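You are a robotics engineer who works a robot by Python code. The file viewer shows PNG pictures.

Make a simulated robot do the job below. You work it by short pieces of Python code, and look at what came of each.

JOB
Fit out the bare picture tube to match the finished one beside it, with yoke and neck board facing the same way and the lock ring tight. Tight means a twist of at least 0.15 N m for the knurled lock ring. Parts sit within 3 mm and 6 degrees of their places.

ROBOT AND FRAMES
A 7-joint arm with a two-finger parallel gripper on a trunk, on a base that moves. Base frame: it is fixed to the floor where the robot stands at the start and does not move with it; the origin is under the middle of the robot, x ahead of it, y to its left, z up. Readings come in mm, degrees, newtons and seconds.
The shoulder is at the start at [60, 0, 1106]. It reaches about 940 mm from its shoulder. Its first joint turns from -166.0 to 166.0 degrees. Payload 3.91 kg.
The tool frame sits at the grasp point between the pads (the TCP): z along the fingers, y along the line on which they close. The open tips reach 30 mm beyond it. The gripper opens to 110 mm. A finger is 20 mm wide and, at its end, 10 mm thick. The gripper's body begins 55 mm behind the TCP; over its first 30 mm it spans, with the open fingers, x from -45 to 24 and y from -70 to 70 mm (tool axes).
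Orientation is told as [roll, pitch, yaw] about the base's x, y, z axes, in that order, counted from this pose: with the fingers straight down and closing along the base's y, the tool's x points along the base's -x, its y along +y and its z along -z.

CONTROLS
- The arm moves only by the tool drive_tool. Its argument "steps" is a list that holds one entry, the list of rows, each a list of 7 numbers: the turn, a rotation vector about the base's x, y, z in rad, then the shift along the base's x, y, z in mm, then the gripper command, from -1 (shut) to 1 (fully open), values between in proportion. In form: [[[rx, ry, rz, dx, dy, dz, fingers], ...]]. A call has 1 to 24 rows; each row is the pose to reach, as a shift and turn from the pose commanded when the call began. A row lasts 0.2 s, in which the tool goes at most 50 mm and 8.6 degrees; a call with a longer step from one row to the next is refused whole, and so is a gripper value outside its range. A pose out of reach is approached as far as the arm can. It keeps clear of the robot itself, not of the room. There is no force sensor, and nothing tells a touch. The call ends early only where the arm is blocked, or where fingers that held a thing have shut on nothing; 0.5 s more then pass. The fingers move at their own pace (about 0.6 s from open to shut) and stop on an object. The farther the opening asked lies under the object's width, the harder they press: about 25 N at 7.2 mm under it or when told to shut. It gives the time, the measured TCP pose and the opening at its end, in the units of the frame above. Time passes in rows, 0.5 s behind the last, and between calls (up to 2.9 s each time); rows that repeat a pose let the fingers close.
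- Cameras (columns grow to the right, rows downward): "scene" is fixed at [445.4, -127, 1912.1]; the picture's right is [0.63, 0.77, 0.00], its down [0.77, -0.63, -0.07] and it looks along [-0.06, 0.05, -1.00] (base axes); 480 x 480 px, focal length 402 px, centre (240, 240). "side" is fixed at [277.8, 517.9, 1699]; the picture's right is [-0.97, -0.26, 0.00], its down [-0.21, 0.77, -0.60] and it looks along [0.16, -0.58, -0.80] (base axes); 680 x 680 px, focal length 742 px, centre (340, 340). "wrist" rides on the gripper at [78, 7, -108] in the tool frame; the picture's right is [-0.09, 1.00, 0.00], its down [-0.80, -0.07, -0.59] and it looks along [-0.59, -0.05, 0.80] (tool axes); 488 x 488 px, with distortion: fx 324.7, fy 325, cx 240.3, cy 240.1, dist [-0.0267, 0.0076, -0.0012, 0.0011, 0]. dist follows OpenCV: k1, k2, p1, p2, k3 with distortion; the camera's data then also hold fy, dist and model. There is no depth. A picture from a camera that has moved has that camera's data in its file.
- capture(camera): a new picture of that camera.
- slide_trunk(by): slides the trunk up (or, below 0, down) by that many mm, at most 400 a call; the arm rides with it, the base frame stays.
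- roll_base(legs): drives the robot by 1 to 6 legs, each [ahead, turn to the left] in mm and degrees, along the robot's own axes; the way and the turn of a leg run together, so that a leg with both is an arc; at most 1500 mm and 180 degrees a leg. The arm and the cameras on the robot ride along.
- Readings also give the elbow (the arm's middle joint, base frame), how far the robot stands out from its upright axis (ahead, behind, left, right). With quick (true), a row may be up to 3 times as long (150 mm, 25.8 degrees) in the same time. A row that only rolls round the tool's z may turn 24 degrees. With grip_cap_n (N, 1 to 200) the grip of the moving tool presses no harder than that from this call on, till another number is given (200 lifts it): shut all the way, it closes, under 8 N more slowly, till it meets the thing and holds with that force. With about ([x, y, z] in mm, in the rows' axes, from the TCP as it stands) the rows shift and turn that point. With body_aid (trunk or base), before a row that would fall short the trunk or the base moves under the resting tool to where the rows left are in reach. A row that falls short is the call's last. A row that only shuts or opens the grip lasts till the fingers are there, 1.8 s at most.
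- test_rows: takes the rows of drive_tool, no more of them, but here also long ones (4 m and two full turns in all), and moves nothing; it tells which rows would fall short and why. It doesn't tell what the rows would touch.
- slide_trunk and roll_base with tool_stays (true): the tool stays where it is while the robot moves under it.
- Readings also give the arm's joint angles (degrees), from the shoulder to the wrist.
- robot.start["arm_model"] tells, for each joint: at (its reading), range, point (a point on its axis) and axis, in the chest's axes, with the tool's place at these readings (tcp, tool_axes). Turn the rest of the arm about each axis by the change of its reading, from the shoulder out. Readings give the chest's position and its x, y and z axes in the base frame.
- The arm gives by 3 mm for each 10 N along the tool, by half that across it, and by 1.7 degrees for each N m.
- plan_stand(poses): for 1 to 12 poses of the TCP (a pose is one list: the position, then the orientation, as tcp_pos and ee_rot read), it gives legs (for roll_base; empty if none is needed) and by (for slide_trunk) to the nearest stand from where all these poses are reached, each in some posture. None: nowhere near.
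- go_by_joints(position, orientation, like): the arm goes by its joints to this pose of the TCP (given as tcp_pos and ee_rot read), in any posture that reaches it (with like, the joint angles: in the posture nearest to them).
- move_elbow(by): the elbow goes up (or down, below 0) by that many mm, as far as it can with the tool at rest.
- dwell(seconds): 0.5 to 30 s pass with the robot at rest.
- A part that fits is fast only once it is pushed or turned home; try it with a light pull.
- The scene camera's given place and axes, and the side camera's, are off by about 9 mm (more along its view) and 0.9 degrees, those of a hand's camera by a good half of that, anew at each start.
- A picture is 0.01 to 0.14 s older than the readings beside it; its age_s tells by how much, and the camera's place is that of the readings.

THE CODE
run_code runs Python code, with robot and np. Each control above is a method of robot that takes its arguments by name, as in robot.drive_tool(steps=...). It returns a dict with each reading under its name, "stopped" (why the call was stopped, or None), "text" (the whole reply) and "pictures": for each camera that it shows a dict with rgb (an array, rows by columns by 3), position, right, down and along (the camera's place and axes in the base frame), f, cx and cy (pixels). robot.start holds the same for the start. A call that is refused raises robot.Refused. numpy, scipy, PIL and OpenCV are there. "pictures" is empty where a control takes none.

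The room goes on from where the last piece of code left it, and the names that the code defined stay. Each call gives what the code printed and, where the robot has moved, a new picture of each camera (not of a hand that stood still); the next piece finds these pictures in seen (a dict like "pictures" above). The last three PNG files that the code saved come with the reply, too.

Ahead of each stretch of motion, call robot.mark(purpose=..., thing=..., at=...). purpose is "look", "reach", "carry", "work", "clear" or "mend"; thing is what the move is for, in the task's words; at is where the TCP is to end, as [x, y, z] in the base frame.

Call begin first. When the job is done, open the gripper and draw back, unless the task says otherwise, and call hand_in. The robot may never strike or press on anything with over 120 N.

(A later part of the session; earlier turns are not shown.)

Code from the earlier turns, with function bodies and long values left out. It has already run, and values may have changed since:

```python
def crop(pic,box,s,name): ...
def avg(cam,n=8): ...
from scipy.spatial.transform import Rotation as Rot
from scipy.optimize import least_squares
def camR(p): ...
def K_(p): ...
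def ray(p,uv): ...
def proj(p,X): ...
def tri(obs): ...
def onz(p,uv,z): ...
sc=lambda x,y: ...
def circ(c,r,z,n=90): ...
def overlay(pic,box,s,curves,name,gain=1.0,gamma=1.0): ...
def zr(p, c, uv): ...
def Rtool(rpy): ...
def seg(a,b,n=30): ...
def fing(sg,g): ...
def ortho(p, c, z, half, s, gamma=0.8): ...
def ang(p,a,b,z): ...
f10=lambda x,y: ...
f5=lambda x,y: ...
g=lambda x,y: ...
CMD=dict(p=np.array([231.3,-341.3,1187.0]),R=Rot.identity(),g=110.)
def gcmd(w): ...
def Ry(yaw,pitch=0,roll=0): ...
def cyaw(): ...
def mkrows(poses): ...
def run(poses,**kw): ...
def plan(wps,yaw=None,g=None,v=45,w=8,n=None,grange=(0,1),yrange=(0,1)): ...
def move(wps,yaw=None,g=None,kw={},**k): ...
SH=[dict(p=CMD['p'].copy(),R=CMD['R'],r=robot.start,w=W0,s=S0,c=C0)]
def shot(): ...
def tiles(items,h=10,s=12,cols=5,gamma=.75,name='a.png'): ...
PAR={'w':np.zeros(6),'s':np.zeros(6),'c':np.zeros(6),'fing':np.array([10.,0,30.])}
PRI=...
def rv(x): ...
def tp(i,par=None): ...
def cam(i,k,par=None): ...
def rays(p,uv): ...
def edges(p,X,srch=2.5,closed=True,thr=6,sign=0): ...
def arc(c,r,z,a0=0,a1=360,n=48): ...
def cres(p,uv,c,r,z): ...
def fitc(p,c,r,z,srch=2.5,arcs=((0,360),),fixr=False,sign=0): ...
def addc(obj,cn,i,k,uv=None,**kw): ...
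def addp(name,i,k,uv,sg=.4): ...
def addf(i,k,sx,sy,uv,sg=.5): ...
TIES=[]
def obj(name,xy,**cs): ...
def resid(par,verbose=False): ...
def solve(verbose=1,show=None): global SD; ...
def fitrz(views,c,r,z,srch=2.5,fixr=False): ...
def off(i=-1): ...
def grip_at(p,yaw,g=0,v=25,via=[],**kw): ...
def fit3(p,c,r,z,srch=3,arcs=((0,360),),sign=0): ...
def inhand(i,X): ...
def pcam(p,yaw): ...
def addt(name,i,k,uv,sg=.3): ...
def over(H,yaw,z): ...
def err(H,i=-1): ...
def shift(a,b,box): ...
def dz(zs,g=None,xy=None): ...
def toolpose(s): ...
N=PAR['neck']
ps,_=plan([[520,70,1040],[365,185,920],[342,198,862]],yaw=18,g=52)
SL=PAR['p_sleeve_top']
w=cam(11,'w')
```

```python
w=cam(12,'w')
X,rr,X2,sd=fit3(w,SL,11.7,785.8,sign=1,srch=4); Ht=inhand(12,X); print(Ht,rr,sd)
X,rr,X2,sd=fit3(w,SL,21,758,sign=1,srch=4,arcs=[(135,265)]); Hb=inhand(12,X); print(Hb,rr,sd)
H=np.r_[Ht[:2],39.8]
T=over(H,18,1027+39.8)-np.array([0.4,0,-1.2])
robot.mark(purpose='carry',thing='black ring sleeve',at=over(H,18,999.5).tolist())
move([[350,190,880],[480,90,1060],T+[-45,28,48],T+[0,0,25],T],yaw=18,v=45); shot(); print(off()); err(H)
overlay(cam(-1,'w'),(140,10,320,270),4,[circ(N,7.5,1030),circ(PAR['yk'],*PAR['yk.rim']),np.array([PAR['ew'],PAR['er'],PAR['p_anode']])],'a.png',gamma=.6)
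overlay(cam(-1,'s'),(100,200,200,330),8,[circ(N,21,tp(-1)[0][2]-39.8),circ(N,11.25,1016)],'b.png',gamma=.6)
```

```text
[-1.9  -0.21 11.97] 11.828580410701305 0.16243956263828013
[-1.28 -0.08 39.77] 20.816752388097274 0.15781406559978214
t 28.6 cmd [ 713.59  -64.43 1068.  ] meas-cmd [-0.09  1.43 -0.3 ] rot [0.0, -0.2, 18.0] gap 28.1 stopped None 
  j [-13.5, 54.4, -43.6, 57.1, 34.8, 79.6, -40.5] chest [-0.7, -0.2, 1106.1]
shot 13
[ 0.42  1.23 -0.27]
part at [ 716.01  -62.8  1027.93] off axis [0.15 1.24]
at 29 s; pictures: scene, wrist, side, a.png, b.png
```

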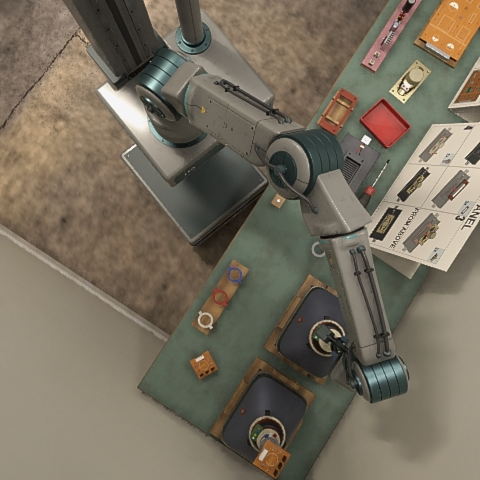

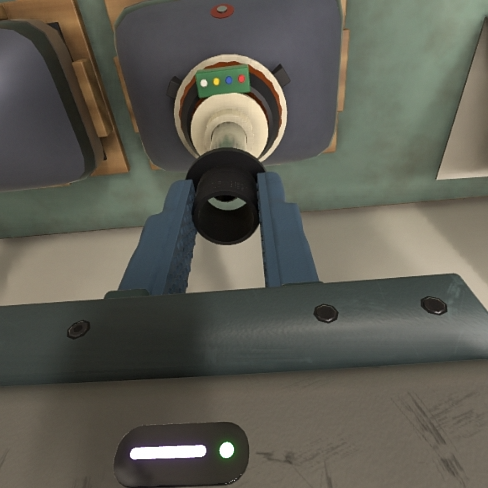

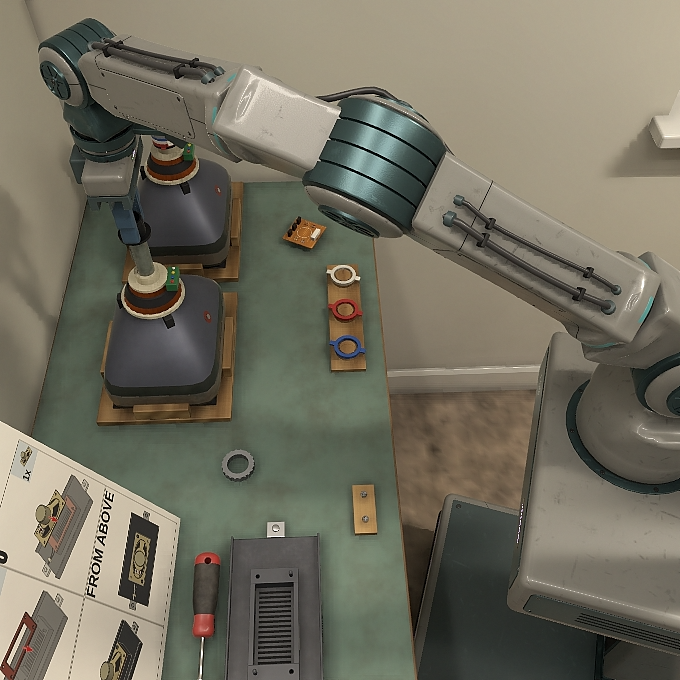

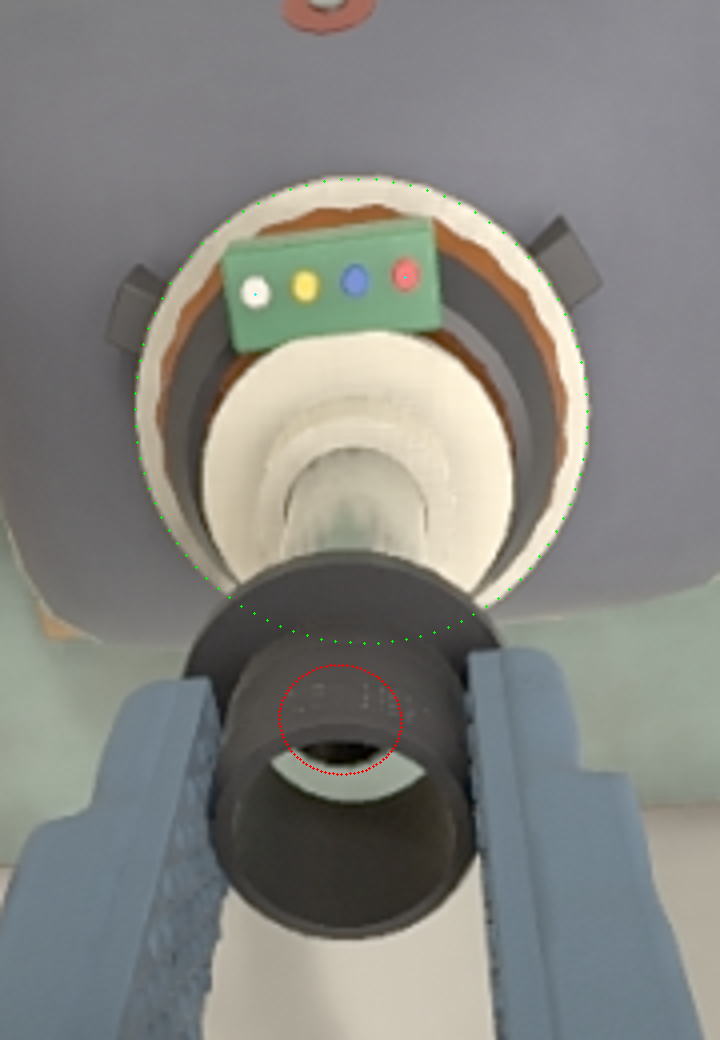

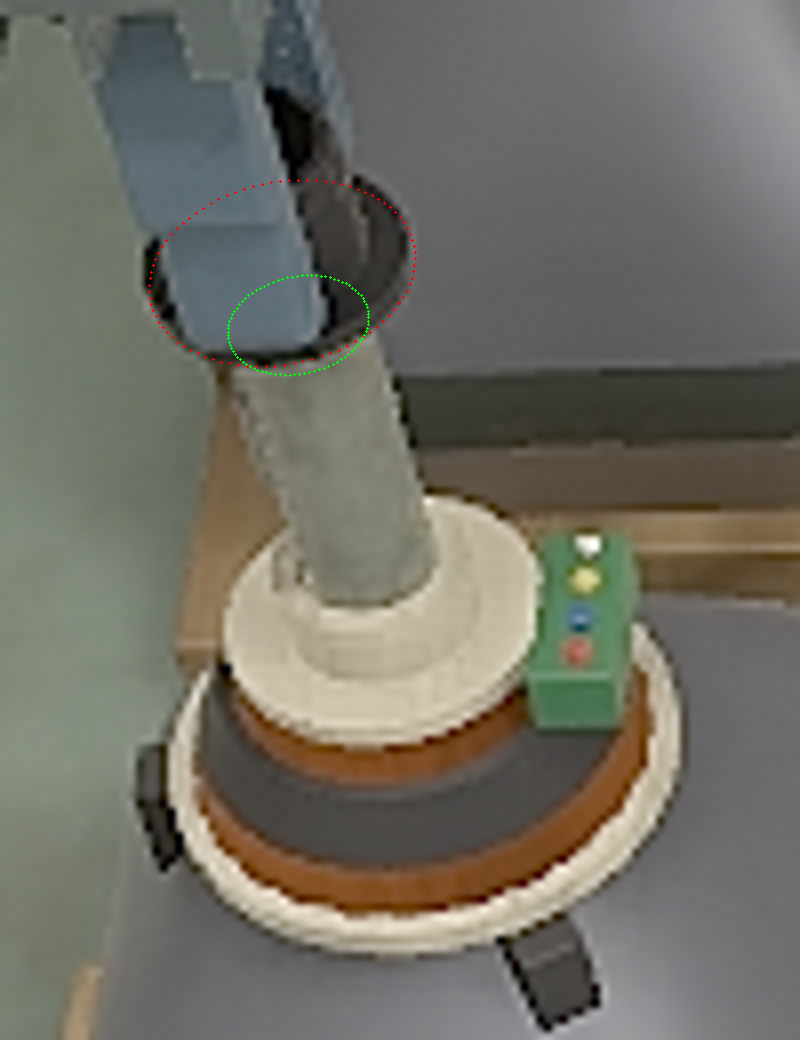

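```python
def localize(i=-1,feat=None,half=120):
    i%=len(SH); k='shot%d'%i; PAR[k]=np.zeros(6); sg=np.array([.5,.5,.5,.05,.05,.05]); PRI[k]=(np.zeros(6),sg)
    yw=SH[i]['r']['ee_rot'][2]; p=cam(i,'w'); E=[]
    for ob,cn,arcs in feat or [('yk','rim',[(yw+180-half,yw+180+half)]),('yk','disc',[(yw+180-half,yw+180+half)])]:
        r,z=PAR[ob+'.'+cn]; x,e,sd=fitc(p,PAR[ob],r,z,3,arcs,sign=-1); E.append((e,PAR[ob],r,z)); print(ob,cn,x-np.r_[PAR[ob],r],len(e),round(sd,2))
    def f(d):
        par=dict(PAR); par[k]=d; q=cam(i,'w',par); out=[d/sg]
        for e,c,r,z in E:
            v=cres(q,e,c,r,z); out.append(np.r_[(v-v.mean())/.5,v.mean()/.25])
        return np.concatenate(out)
    PAR[k]=least_squares(f,np.zeros(6)).x; print('corr',PAR[k],'off',off(i))
localize(); err(H); err(Hb)
s=cam(-1,'s'); print(fitc(s,N,21,tp(-1)[0][2]-38.3,arcs=[(0,40),(170,250)],sign=1,fixr=True)[::2])
print(fitc(cam(-1,'w'),N,7.47,1029.8,arcs=[(-30,60)],sign=1,fixr=True)[::2],fitc(cam(-1,'w'),N,11.8,tp(-1)[0][2]-39,arcs=[(-30,60)],sign=-1,fixr=True)[::2])
```

```text
yk rim [-0.22  0.02 -0.03] 32 0.19
yk disc [-0.19  0.09  0.  ] 25 0.15
corr [ 0.17 -0.07  0.05  0.   -0.    0.  ] off [ 0.59  1.16 -0.23]
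part at [ 716.18  -62.86 1027.98] off axis [0.32 1.18]
part at [ 715.56  -62.93 1028.01] off axis [-0.31  1.11]
(array([717.52, -65.72,  21.  ]), np.float64(0.12112827503037822))
(array([715.27, -64.18,   7.47]), np.float64(0.13428887745446116)) (array([716.15, -62.87,  11.8 ]), np.float64(0.10836658317441514))
at 29 s; pictures: none, as the robot has not moved
```

```python
move([CMD['p']+[-.3,-.7,-5],CMD['p']+[-.3,-.7,-20]],v=5); shot(); localize(half=100); err(H)
print(shift(SH[13]['w'],SH[-1]['w'],(205,225,250,250)))
```

```text
t 30.4 cmd [ 713.29  -65.13 1048.  ] meas-cmd [ 1.31  1.43 -0.4 ] rot [0.0, -0.4, 18.0] gap 28.1 stopped None 
  j [-13.8, 55.0, -42.9, 59.4, 35.0, 76.8, -41.1] chest [-0.5, -0.4, 1106.1]
shot 14
yk rim [-0.44 -0.5  -0.11] 26 0.26
yk disc [-0.02 -0.26  0.19] 19 0.16
corr [ 0.23  0.35 -0.08  0.02 -0.01  0.  ] off [ 0.24  1.04 -0.07]
part at [ 715.64  -63.76 1008.14] off axis [-0.23  0.28]
(array([-0.05,  0.  ], dtype=float32), 0.999)
at 30 s; pictures: scene, wrist, side
```

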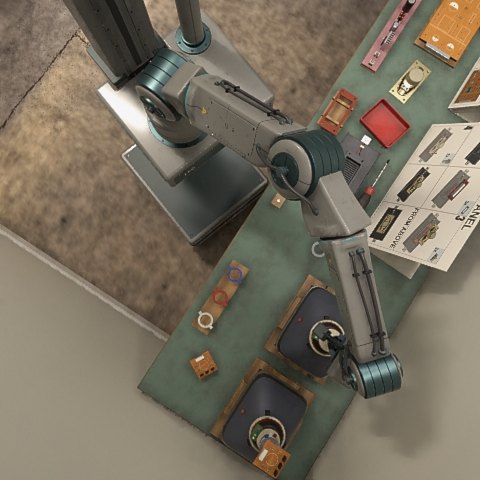

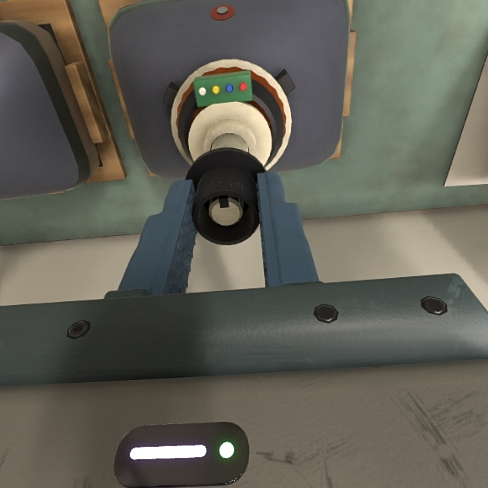

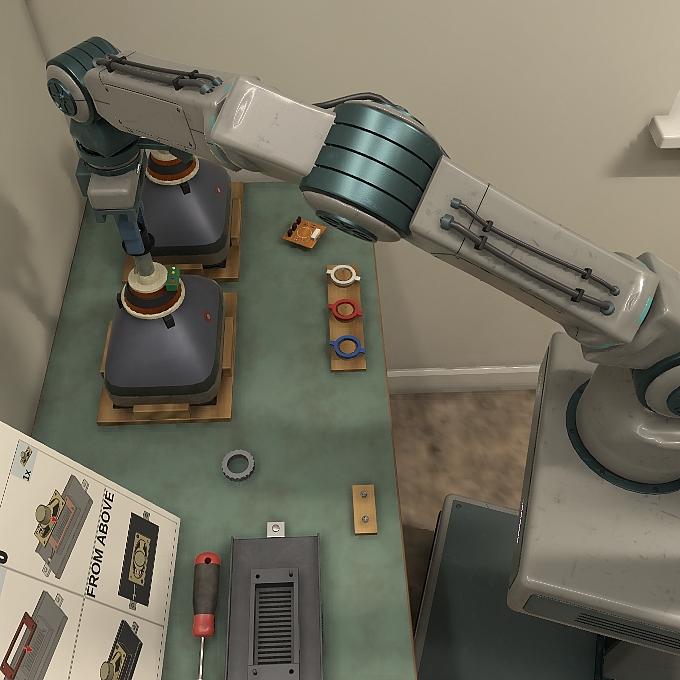

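```python
run(dz([1043,1033,1021,1011,1004,1000,997,994.5],xy=[713.4,-65.1])); shot(); localize(half=80); err(H)
print(shift(SH[13]['w'],SH[-1]['w'],(200,140,250,160)))
refc=PAR['p_refboard'][:2]
overlay(cam(-1,'s'),(100,220,200,330),8,[circ(N,21,960),circ(N,27,947)],'a.png',gamma=.6)
overlay(cam(0,'s'),(120,90,220,200),8,[circ(refc,21,960),circ(refc,27,947)],'b.png',gamma=.6)
```

```text
t 32.2 cmd [713.4 -65.1 994.5] meas-cmd [0.9 0.5 5.8] rot [0.0, -0.5, 18.0] gap 28.1 stopped None 
  j [-14.2, 57.9, -42.5, 62.6, 37.2, 71.5, -42.8] chest [-0.8, -0.1, 1106.6]
shot 15
yk rim [-1.   -0.88 -0.53] 20 0.25
yk disc [ 0.27 -0.58  0.27] 11 0.19
corr [ 0.2   0.69  0.    0.01 -0.02  0.  ] off [0.66 0.7  4.94]
part at [716.28 -63.98 959.65] off axis [0.41 0.06]
(array([0.22, 0.05], dtype=float32), 0.948)
at 32 s; pictures: scene, wrist, side, a.png, b.png
```

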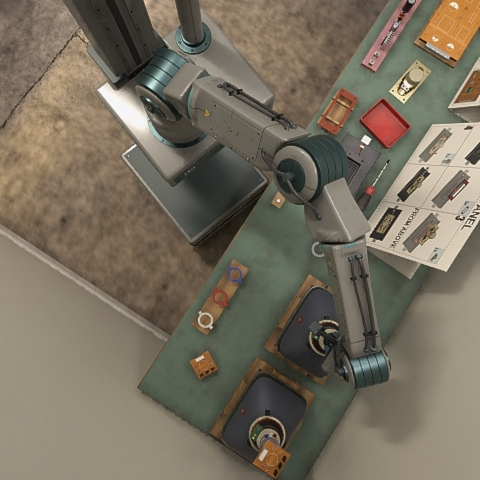

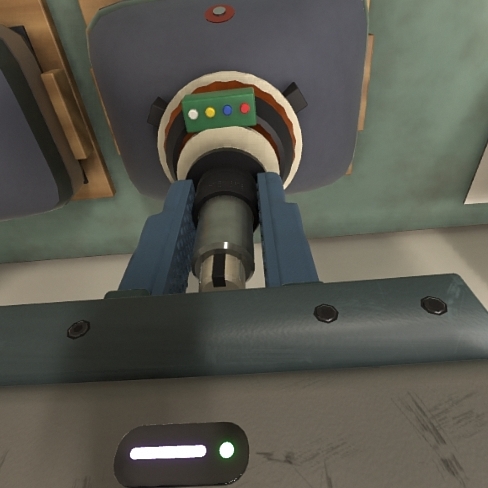

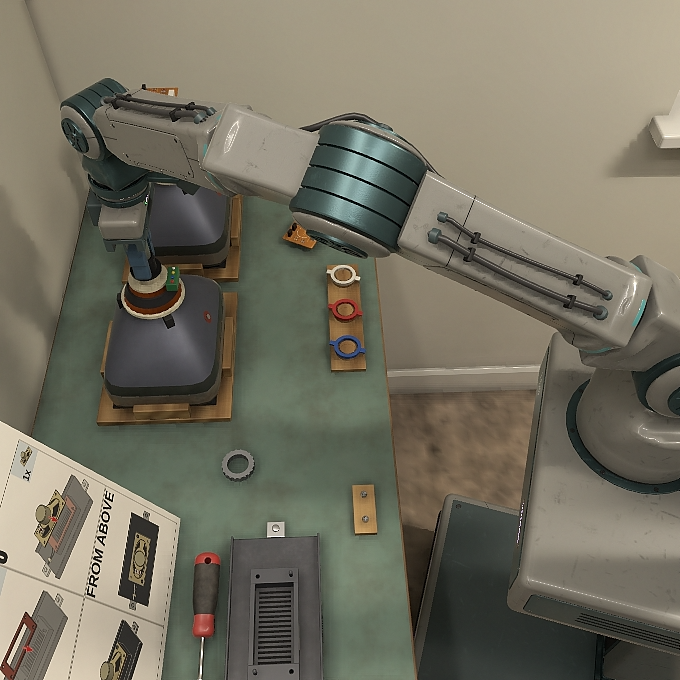

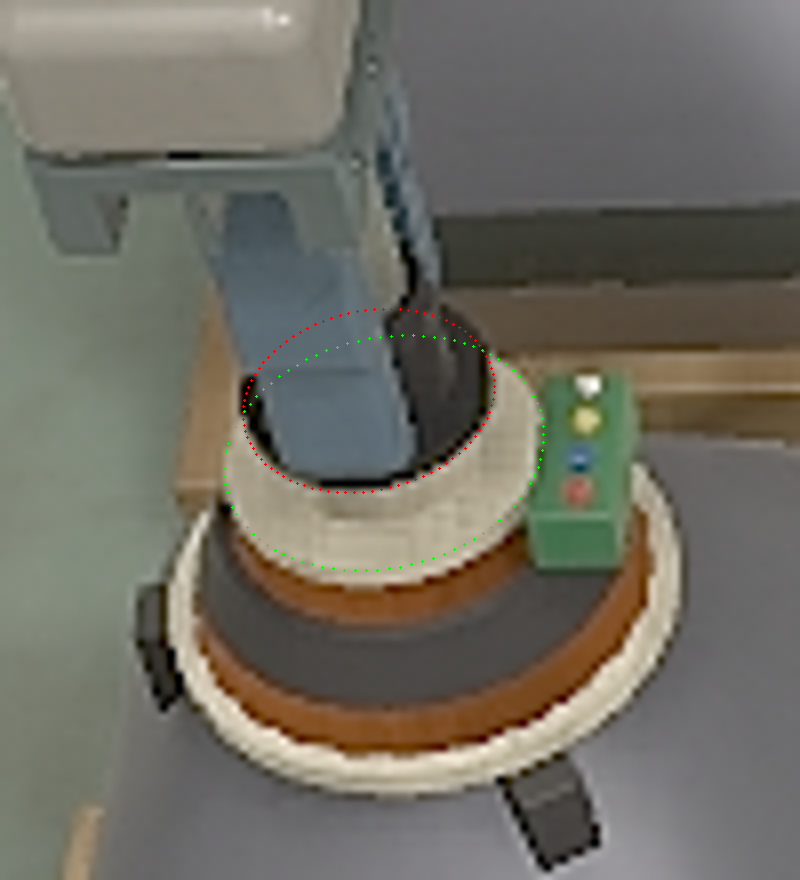

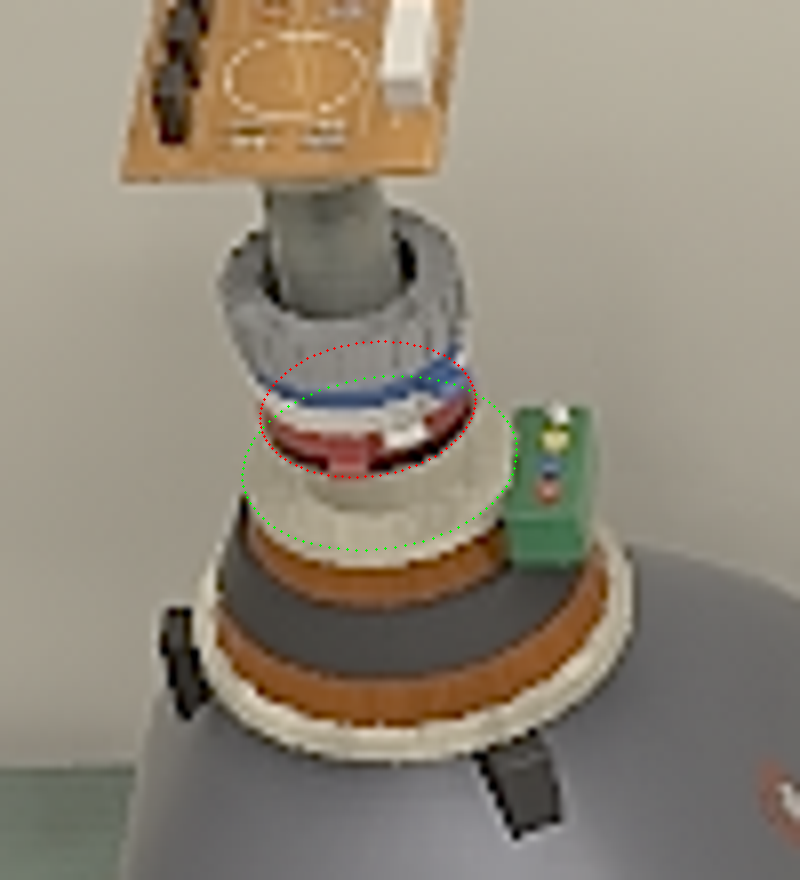

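```python
robot.mark(purpose='work',thing='black ring sleeve',at=[713.4,-65.1,1002.5])
run(dz([999,1002.7])); shot(); print(off())
print(shift(SH[15]['w'],SH[-1]['w'],(200,140,250,160)),shift(SH[15]['w'],SH[-1]['w'],(205,240,245,286)),shift(SH[15]['w'],SH[-1]['w'],(185,100,255,125)),shift(SH[15]['s'],SH[-1]['s'],(128,292,182,312)))
```

```text
t 32.8 cmd [ 713.4  -65.1 1002.7] meas-cmd [ 0.9  0.4 -2.4] rot [0.0, -0.3, 17.9] gap 28.1 stopped None 
  j [-14.3, 57.7, -42.4, 62.7, 37.0, 71.5, -42.8] chest [0.3, -0.4, 1106.0]
shot 16
[ 0.5  -0.05 -3.31]
(array([ 0.05, -0.  ], dtype=float32), 0.999) (array([ 0.02, -0.19], dtype=float32), 0.997) (array([-0.01,  0.05], dtype=float32), 0.999) (array([0., 0.], dtype=float32), 1.0)
at 33 s; pictures: scene, wrist, side
```

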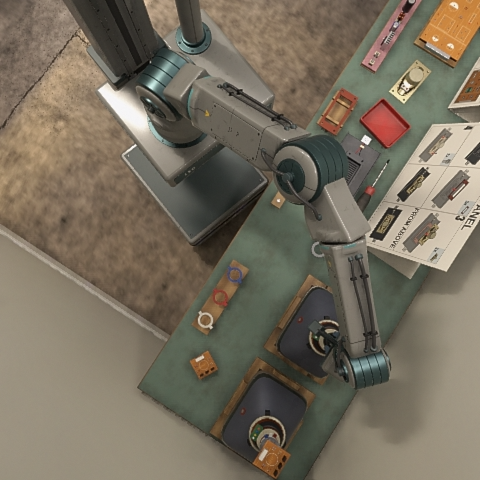

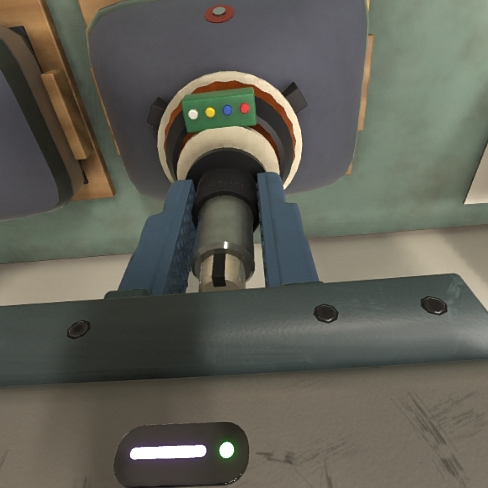

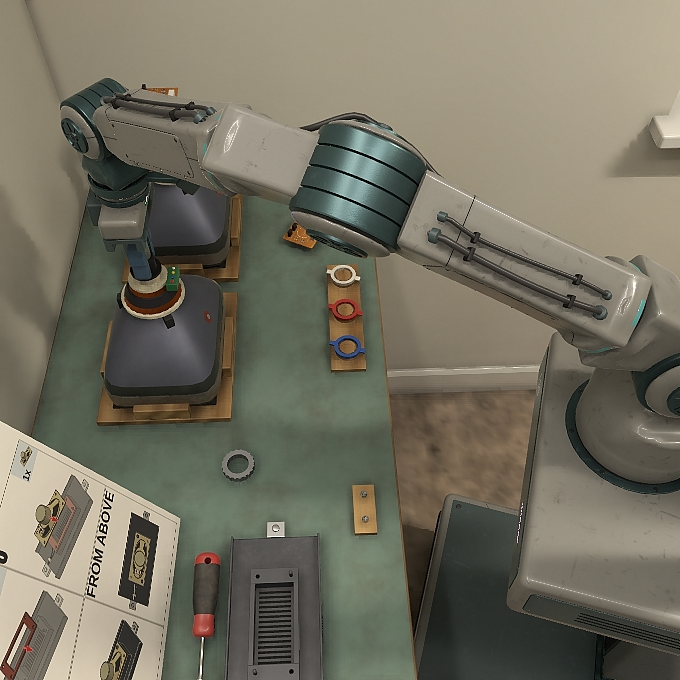

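```python
robot.mark(purpose='clear',thing='black ring sleeve',at=[675,-122,1100])
ps=dz([1002.7,1015,1045,1072],g=58)+[(np.array([708,-73,1090]),Ry(13),60),(np.array([694,-96,1099]),Ry(6),60),(np.array([675,-122,1100]),Ry(0),60)]
run(ps); CMD['yaw']=0; shot()
overlay(cam(-1,'w'),(0,190,120,305),9,[],'a.png',gamma=.7)
```

```text
t 34.9 cmd [ 675. -122. 1100.] meas-cmd [ 0.1 -1.3  1.5] rot [0.1, -0.2, -0.2] gap 58.4 stopped None 
  j [-12.5, 49.2, -48.6, 64.4, 35.3, 80.3, -30.6] chest [-0.1, -0.4, 1106.3]
shot 17
at 35 s; pictures: scene, wrist, side, a.png
```

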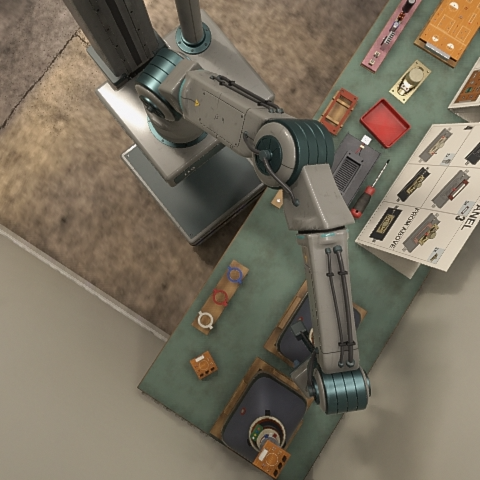

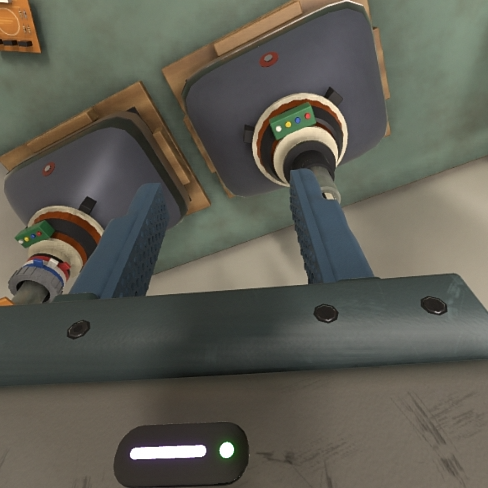

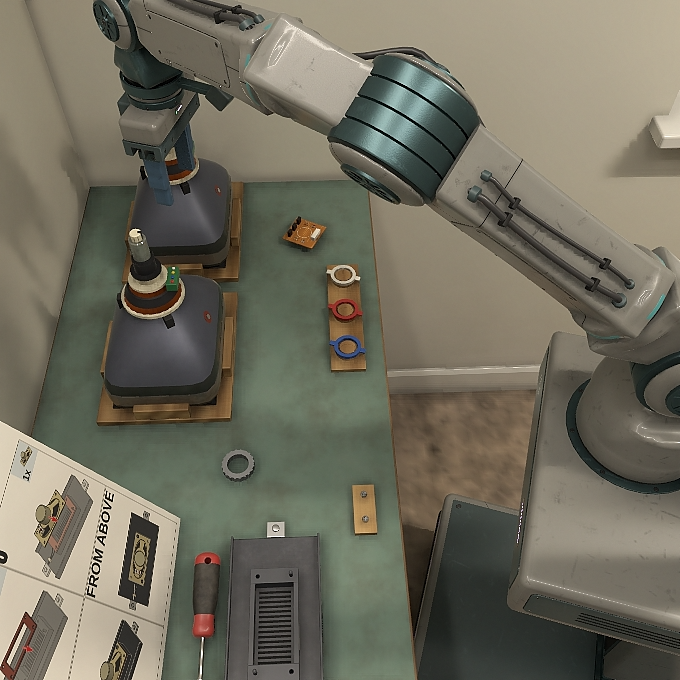

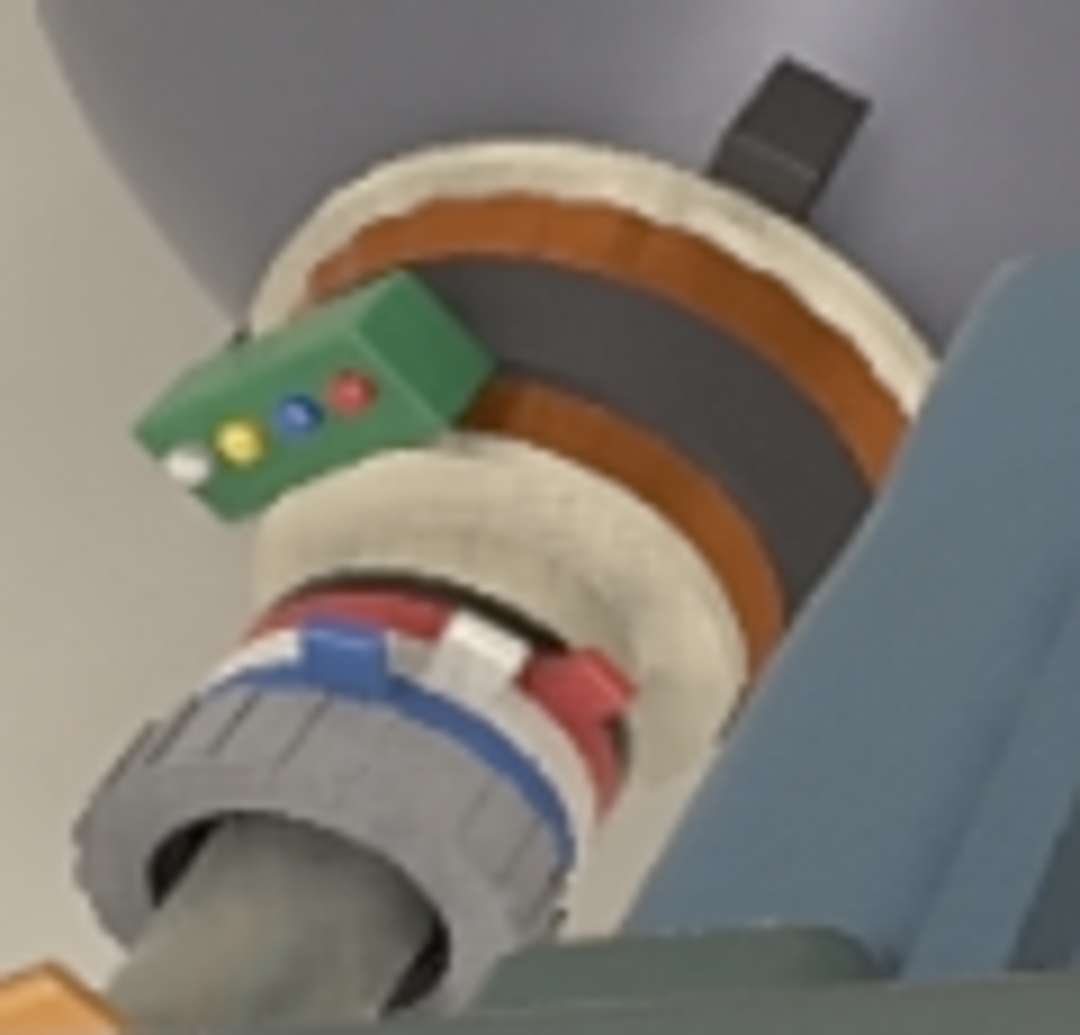

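```python
localize(half=110)
w=cam(17,'w'); s0=cam(0,'s')
a=tri([(w,(187/9,190+465/9)),(s0,f10(598,667))]); b=tri([(w,(350/9,190+392/9)),(s0,f10(584,765))]); print(a,b)
print(ang(w,(187/9,190+465/9),(350/9,190+392/9),948.5))
x,_,_=fitc(w,refc,15.13,991,arcs=[(80,240)],sign=1,fixr=True); print('lock',x)
x,_,_=fitc(w,refc,44,908,arcs=[(90,200)],sign=-1,fixr=True); print('rim',x,refc)
def tabs(c,a,z,L=29.3,hw=4):
    R=Rot.from_euler('z',a,degrees=True).as_matrix()
    return np.vstack([seg([21,-hw,0],[L,-hw,0],12),seg([L,-hw,0],[L,hw,0],12),seg([L,hw,0],[21,hw,0],12)])@R.T+np.r_[c[:2],z]
cv=lambda c:[tabs(c,106,969),tabs(c,132,974.5),tabs(c,158,980),circ(c,15.13,991.5),circ(c,21,960)]
overlay(w,(0,240,85,305),12,cv(refc),'a.png',gamma=.7)
overlay(s0,(140,110,190,160),18,cv(refc),'b.png',gamma=.7)
```

```text
yk rim [-0.35 -0.68 -0.04] 24 0.24
yk disc [ 0.21 -0.55  0.09] 20 0.21
corr [ 0.13  0.58 -0.01  0.02 -0.01  0.  ] off [ 0.08 -0.19  2.17]
(array([ 771.04, -345.9 ,  950.07]), [0.2, 0.2]) (array([ 764.44, -324.02,  948.78]), [0.0, 0.0])
(np.float64(108.2), np.float64(24.4))
lock [ 802.12 -326.47   15.13]
rim [ 801.12 -325.34   44.  ] [ 801.06 -325.47]
at 35 s; pictures: a.png, b.png
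```

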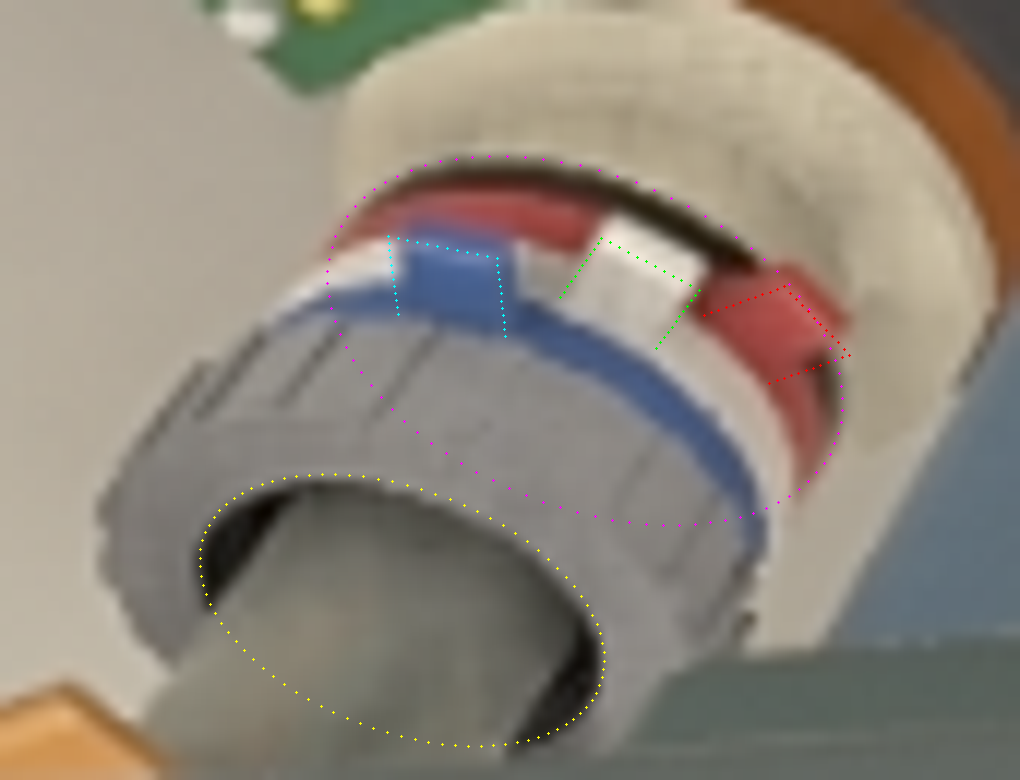

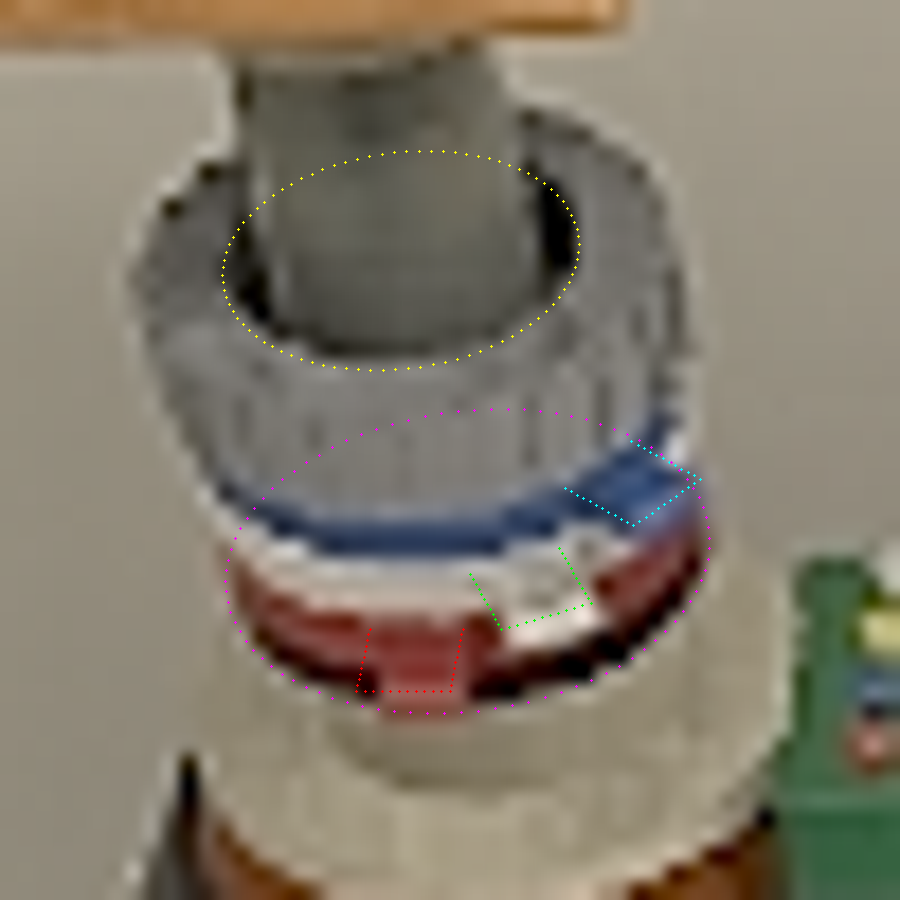

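```python
e18=np.array([np.cos(np.radians(18)),np.sin(np.radians(18))])
print('table far edge from neck',[(onz(s0,uv,758)[:2]-N)@e18 for uv in[(90,187),(33,432)]])
RED=PAR['red']
robot.mark(purpose='reach',thing='red ring',at=[*RED.tolist(),802])
move([[560,-190,1020],np.r_[RED+[8,0],900],np.r_[RED-[0,.3],845]],yaw=0,g=60); shot(); print(off())
w=cam(-1,'w')
overlay(w,(150,100,310,230),7,[circ(RED,15.5,778.6),circ(RED,21,778.6),tabs(RED,0,778.6),tabs(RED,180,778.6),arc(RED,21,772.6,100,260)],'a.png',gamma=.8)
```

```text
table far edge from neck [np.float64(192.80921226311102), np.float64(190.6380763602079)]
t 37.5 cmd [ 475.4  -216.64  845.  ] meas-cmd [-1.   -0.16 -3.4 ] rot [0.0, -0.1, -0.1] gap 58.4 stopped None 
  j [-0.1, 50.7, -35.3, 111.9, 51.8, 34.7, -70.2] chest [0.6, 0.3, 1106.0]
shot 18
[-0.58 -1.16 -3.  ]
at 38 s; pictures: scene, wrist, side, a.png
```

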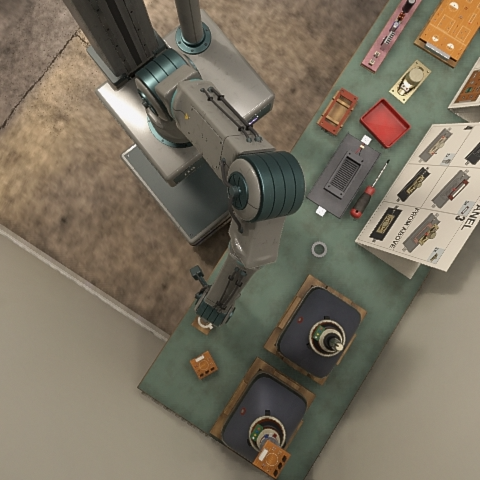

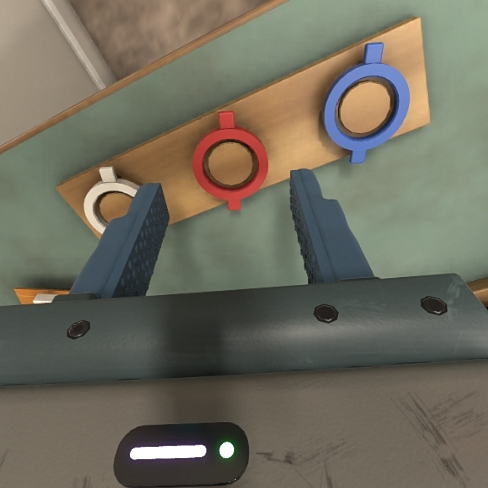

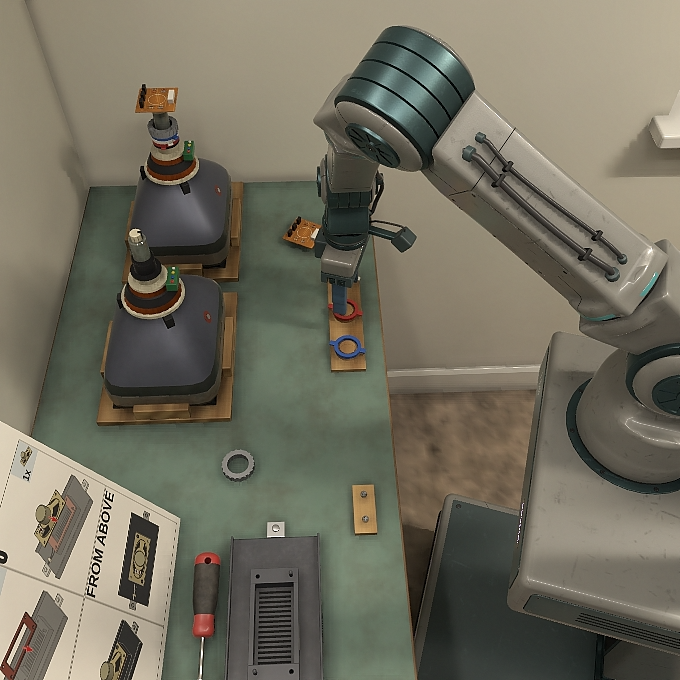

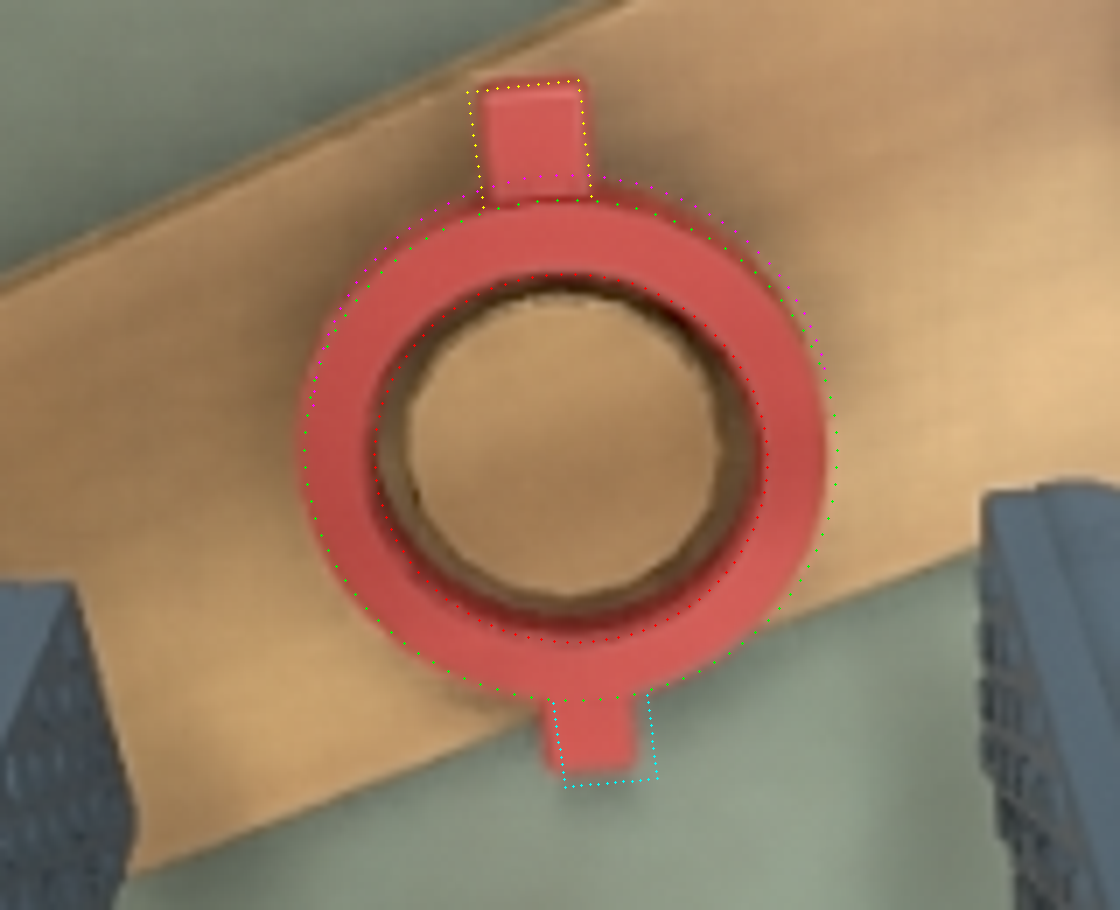

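```python
RA=[(15,165),(195,345)]
x,_,sd=fitc(w,RED,15.5,778.6,sign=1); print(x,sd)
xb,_,sd=fitc(w,PAR['blue'],15.5,778.6,sign=1); print(xb,sd,PAR['blue'])
print('thick',fitrz([(w,[(-50,50)])],x[:2],15.5,773,fixr=True,srch=1.2),fitrz([(w,[(-20,70)])],xb[:2],15.5,773,fixr=True,srch=1.5))
print('tab',ang(w,(150+532/7,100+86/7),(150+594/7,100+771/7),778))
print('rack',tri([(w,(420.5,16.5)),(cam(0,'s'),g(510,1140)),(cam(1,'w'),(237,124.5))]))
crop(w,(310,30,440,170),7,'b.png')
grip_at(np.r_[x[:2],803.6]-off()+[0,0,-.5],-1.5); shot(); print(off())
overlay(cam(-1,'w'),(150,120,310,260),7,[circ(x,15.5,778.6),circ(x,21,778.6)],'a.png',gamma=.8)
```

```text
[ 474.98 -216.89   15.45] 0.2973359020688615
[ 452.3  -145.58   15.84] 0.17269833330571258 [ 452.3  -144.89]
thick (array([ 15.5, 774.2]), 0.15) (array([ 15.5 , 773.41]), 0.1)
tab (np.float64(-2.0), np.float64(57.4))
rack (array([ 416.09, -119.74,  764.07]), [0.6, 0.6, 1.1])
t 39.2 cmd [ 475.56 -215.73  806.1 ] meas-cmd [ 0.04  0.13 -1.5 ] rot [0.0, 0.1, -1.2] gap 41.1 stopped None 
  j [1.9, 55.1, -32.1, 110.7, 56.2, 31.6, -72.2] chest [0.7, 0.4, 1106.2]
shot 19
[ 0.4   0.07 -1.63]
at 39 s; pictures: scene, wrist, side, b.png, a.png
```

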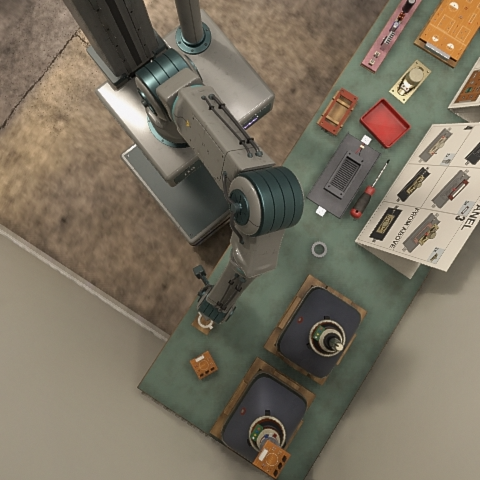

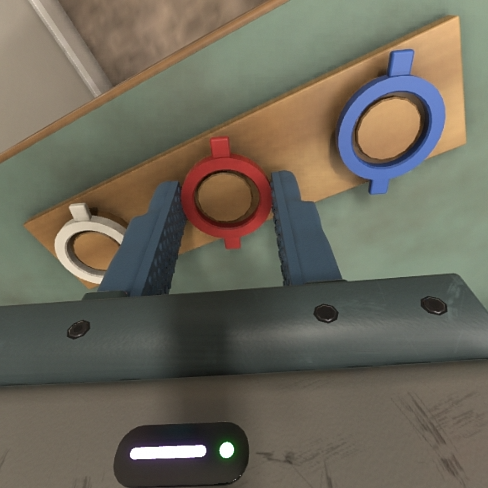

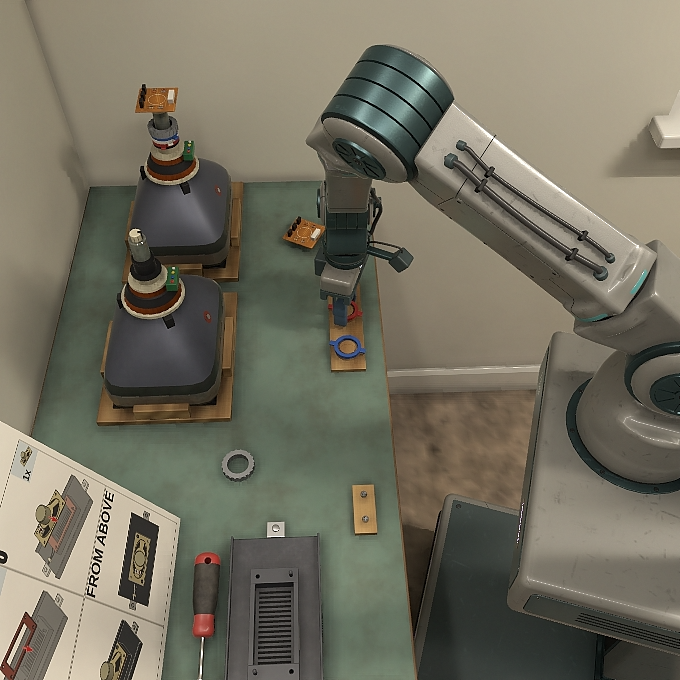

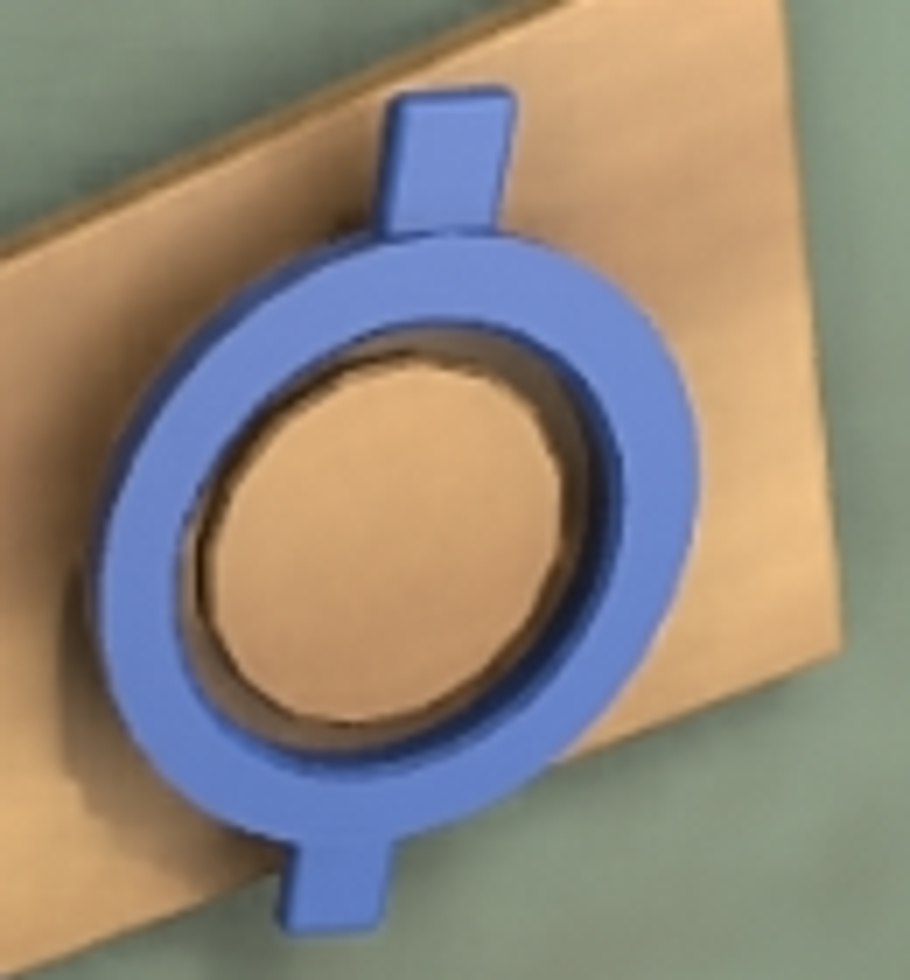

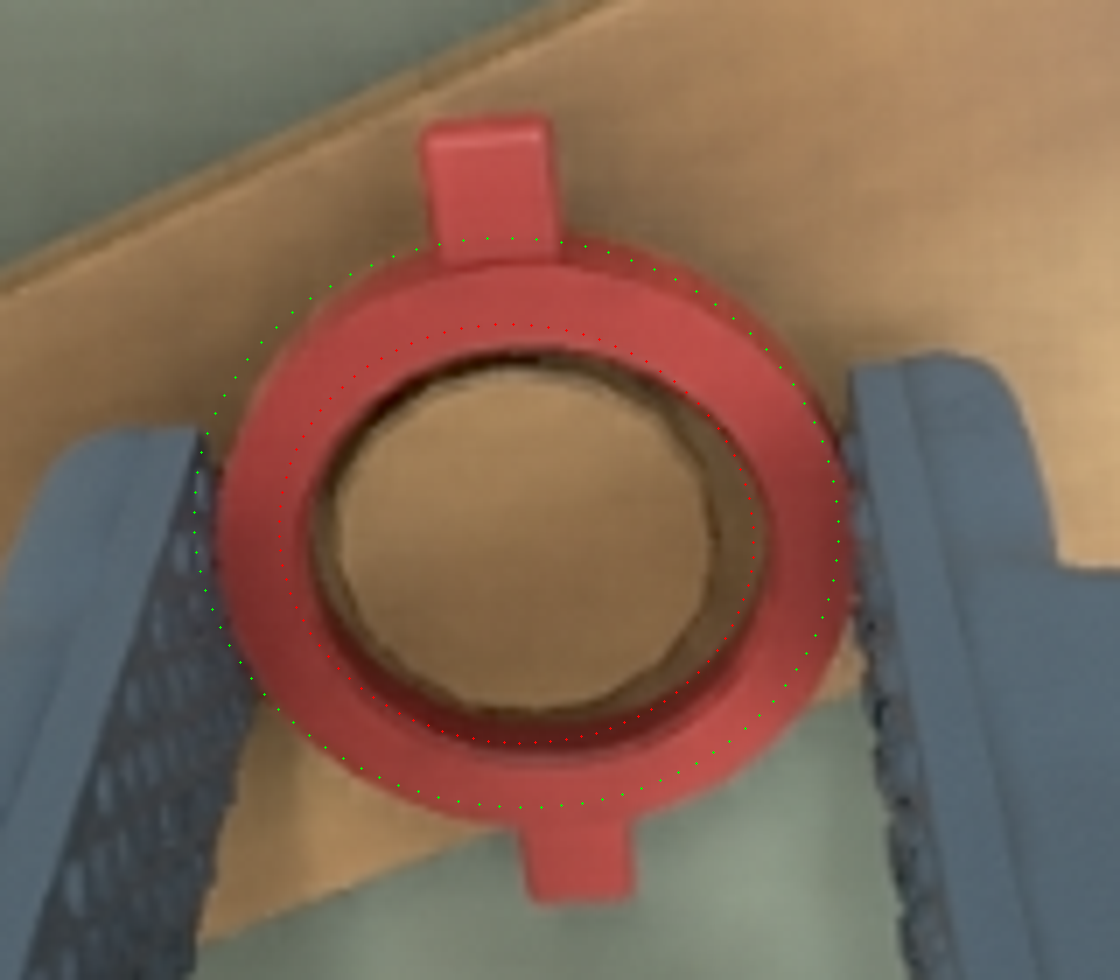

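```python
def ring_inhand(i,zt,r=15.5,sign=1,arcs=((0,360),)):
    t,R=tp(i); X0=t+R@[0,0,zt]; yw=SH[i]['r']['ee_rot'][2]
    X,rr,X2,sd=fit3(cam(i,'w'),X0,r,X0[2],sign=sign,srch=4,arcs=[(a+yw,b+yw) for a,b in arcs]); h=inhand(i,X); print('in hand',h,'r',round(rr,2),round(sd,2)); return h
H=ring_inhand(19,tp(19)[0][2]-778.6)
ta=ang(cam(19,'w'),(150+486/7,120+130/7),(150+583/7,120+902/7),778)[0]-SH[19]['r']['ee_rot'][2]; print('tab rel',ta)
yw=-72-ta
T=over(H,yw,1025)-np.array([0.4,0,-.8])
robot.mark(purpose='carry',thing='red ring',at=over(H,yw,995.5).tolist())
ps,_=plan([CMD['p']+[0,0,40],[550,-170,1020],T+[-35,-22,65],T+[0,0,42],T],yaw=yw,v=42,yrange=(.08,.85))
t=robot.test_rows(steps=[mkrows(ps)])['text']; print(t)
if 'every row' in t:
    run(ps); CMD['yaw']=yw; shot(); print(off()); err(H)
    overlay(cam(-1,'w'),(130,40,330,290),4,[circ(N,14.2,987.6),circ(N,7.47,1029.8),circ(PAR['yk'],*PAR['yk.rim'])],'a.png',gamma=.6)
```

```text
in hand [-0.41  0.08 25.87] r 15.29 0.19
tab rel -0.9000000000000001
every row is in reach
t 42.8 cmd [ 715.26  -63.68 1025.8 ] meas-cmd [1.14 0.68 0.1 ] rot [0.0, 0.2, -71.2] gap 41.1 stopped None 
  j [-19.4, 62.7, -59.4, 60.0, 50.9, 80.8, 41.5] chest [-0.1, -0.1, 1106.9]
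shot 20
[ 0.23  1.22 -0.08]
part at [715.66 -62.74 999.85] off axis [-0.2  1.3]
at 43 s; pictures: scene, wrist, side, a.png
```

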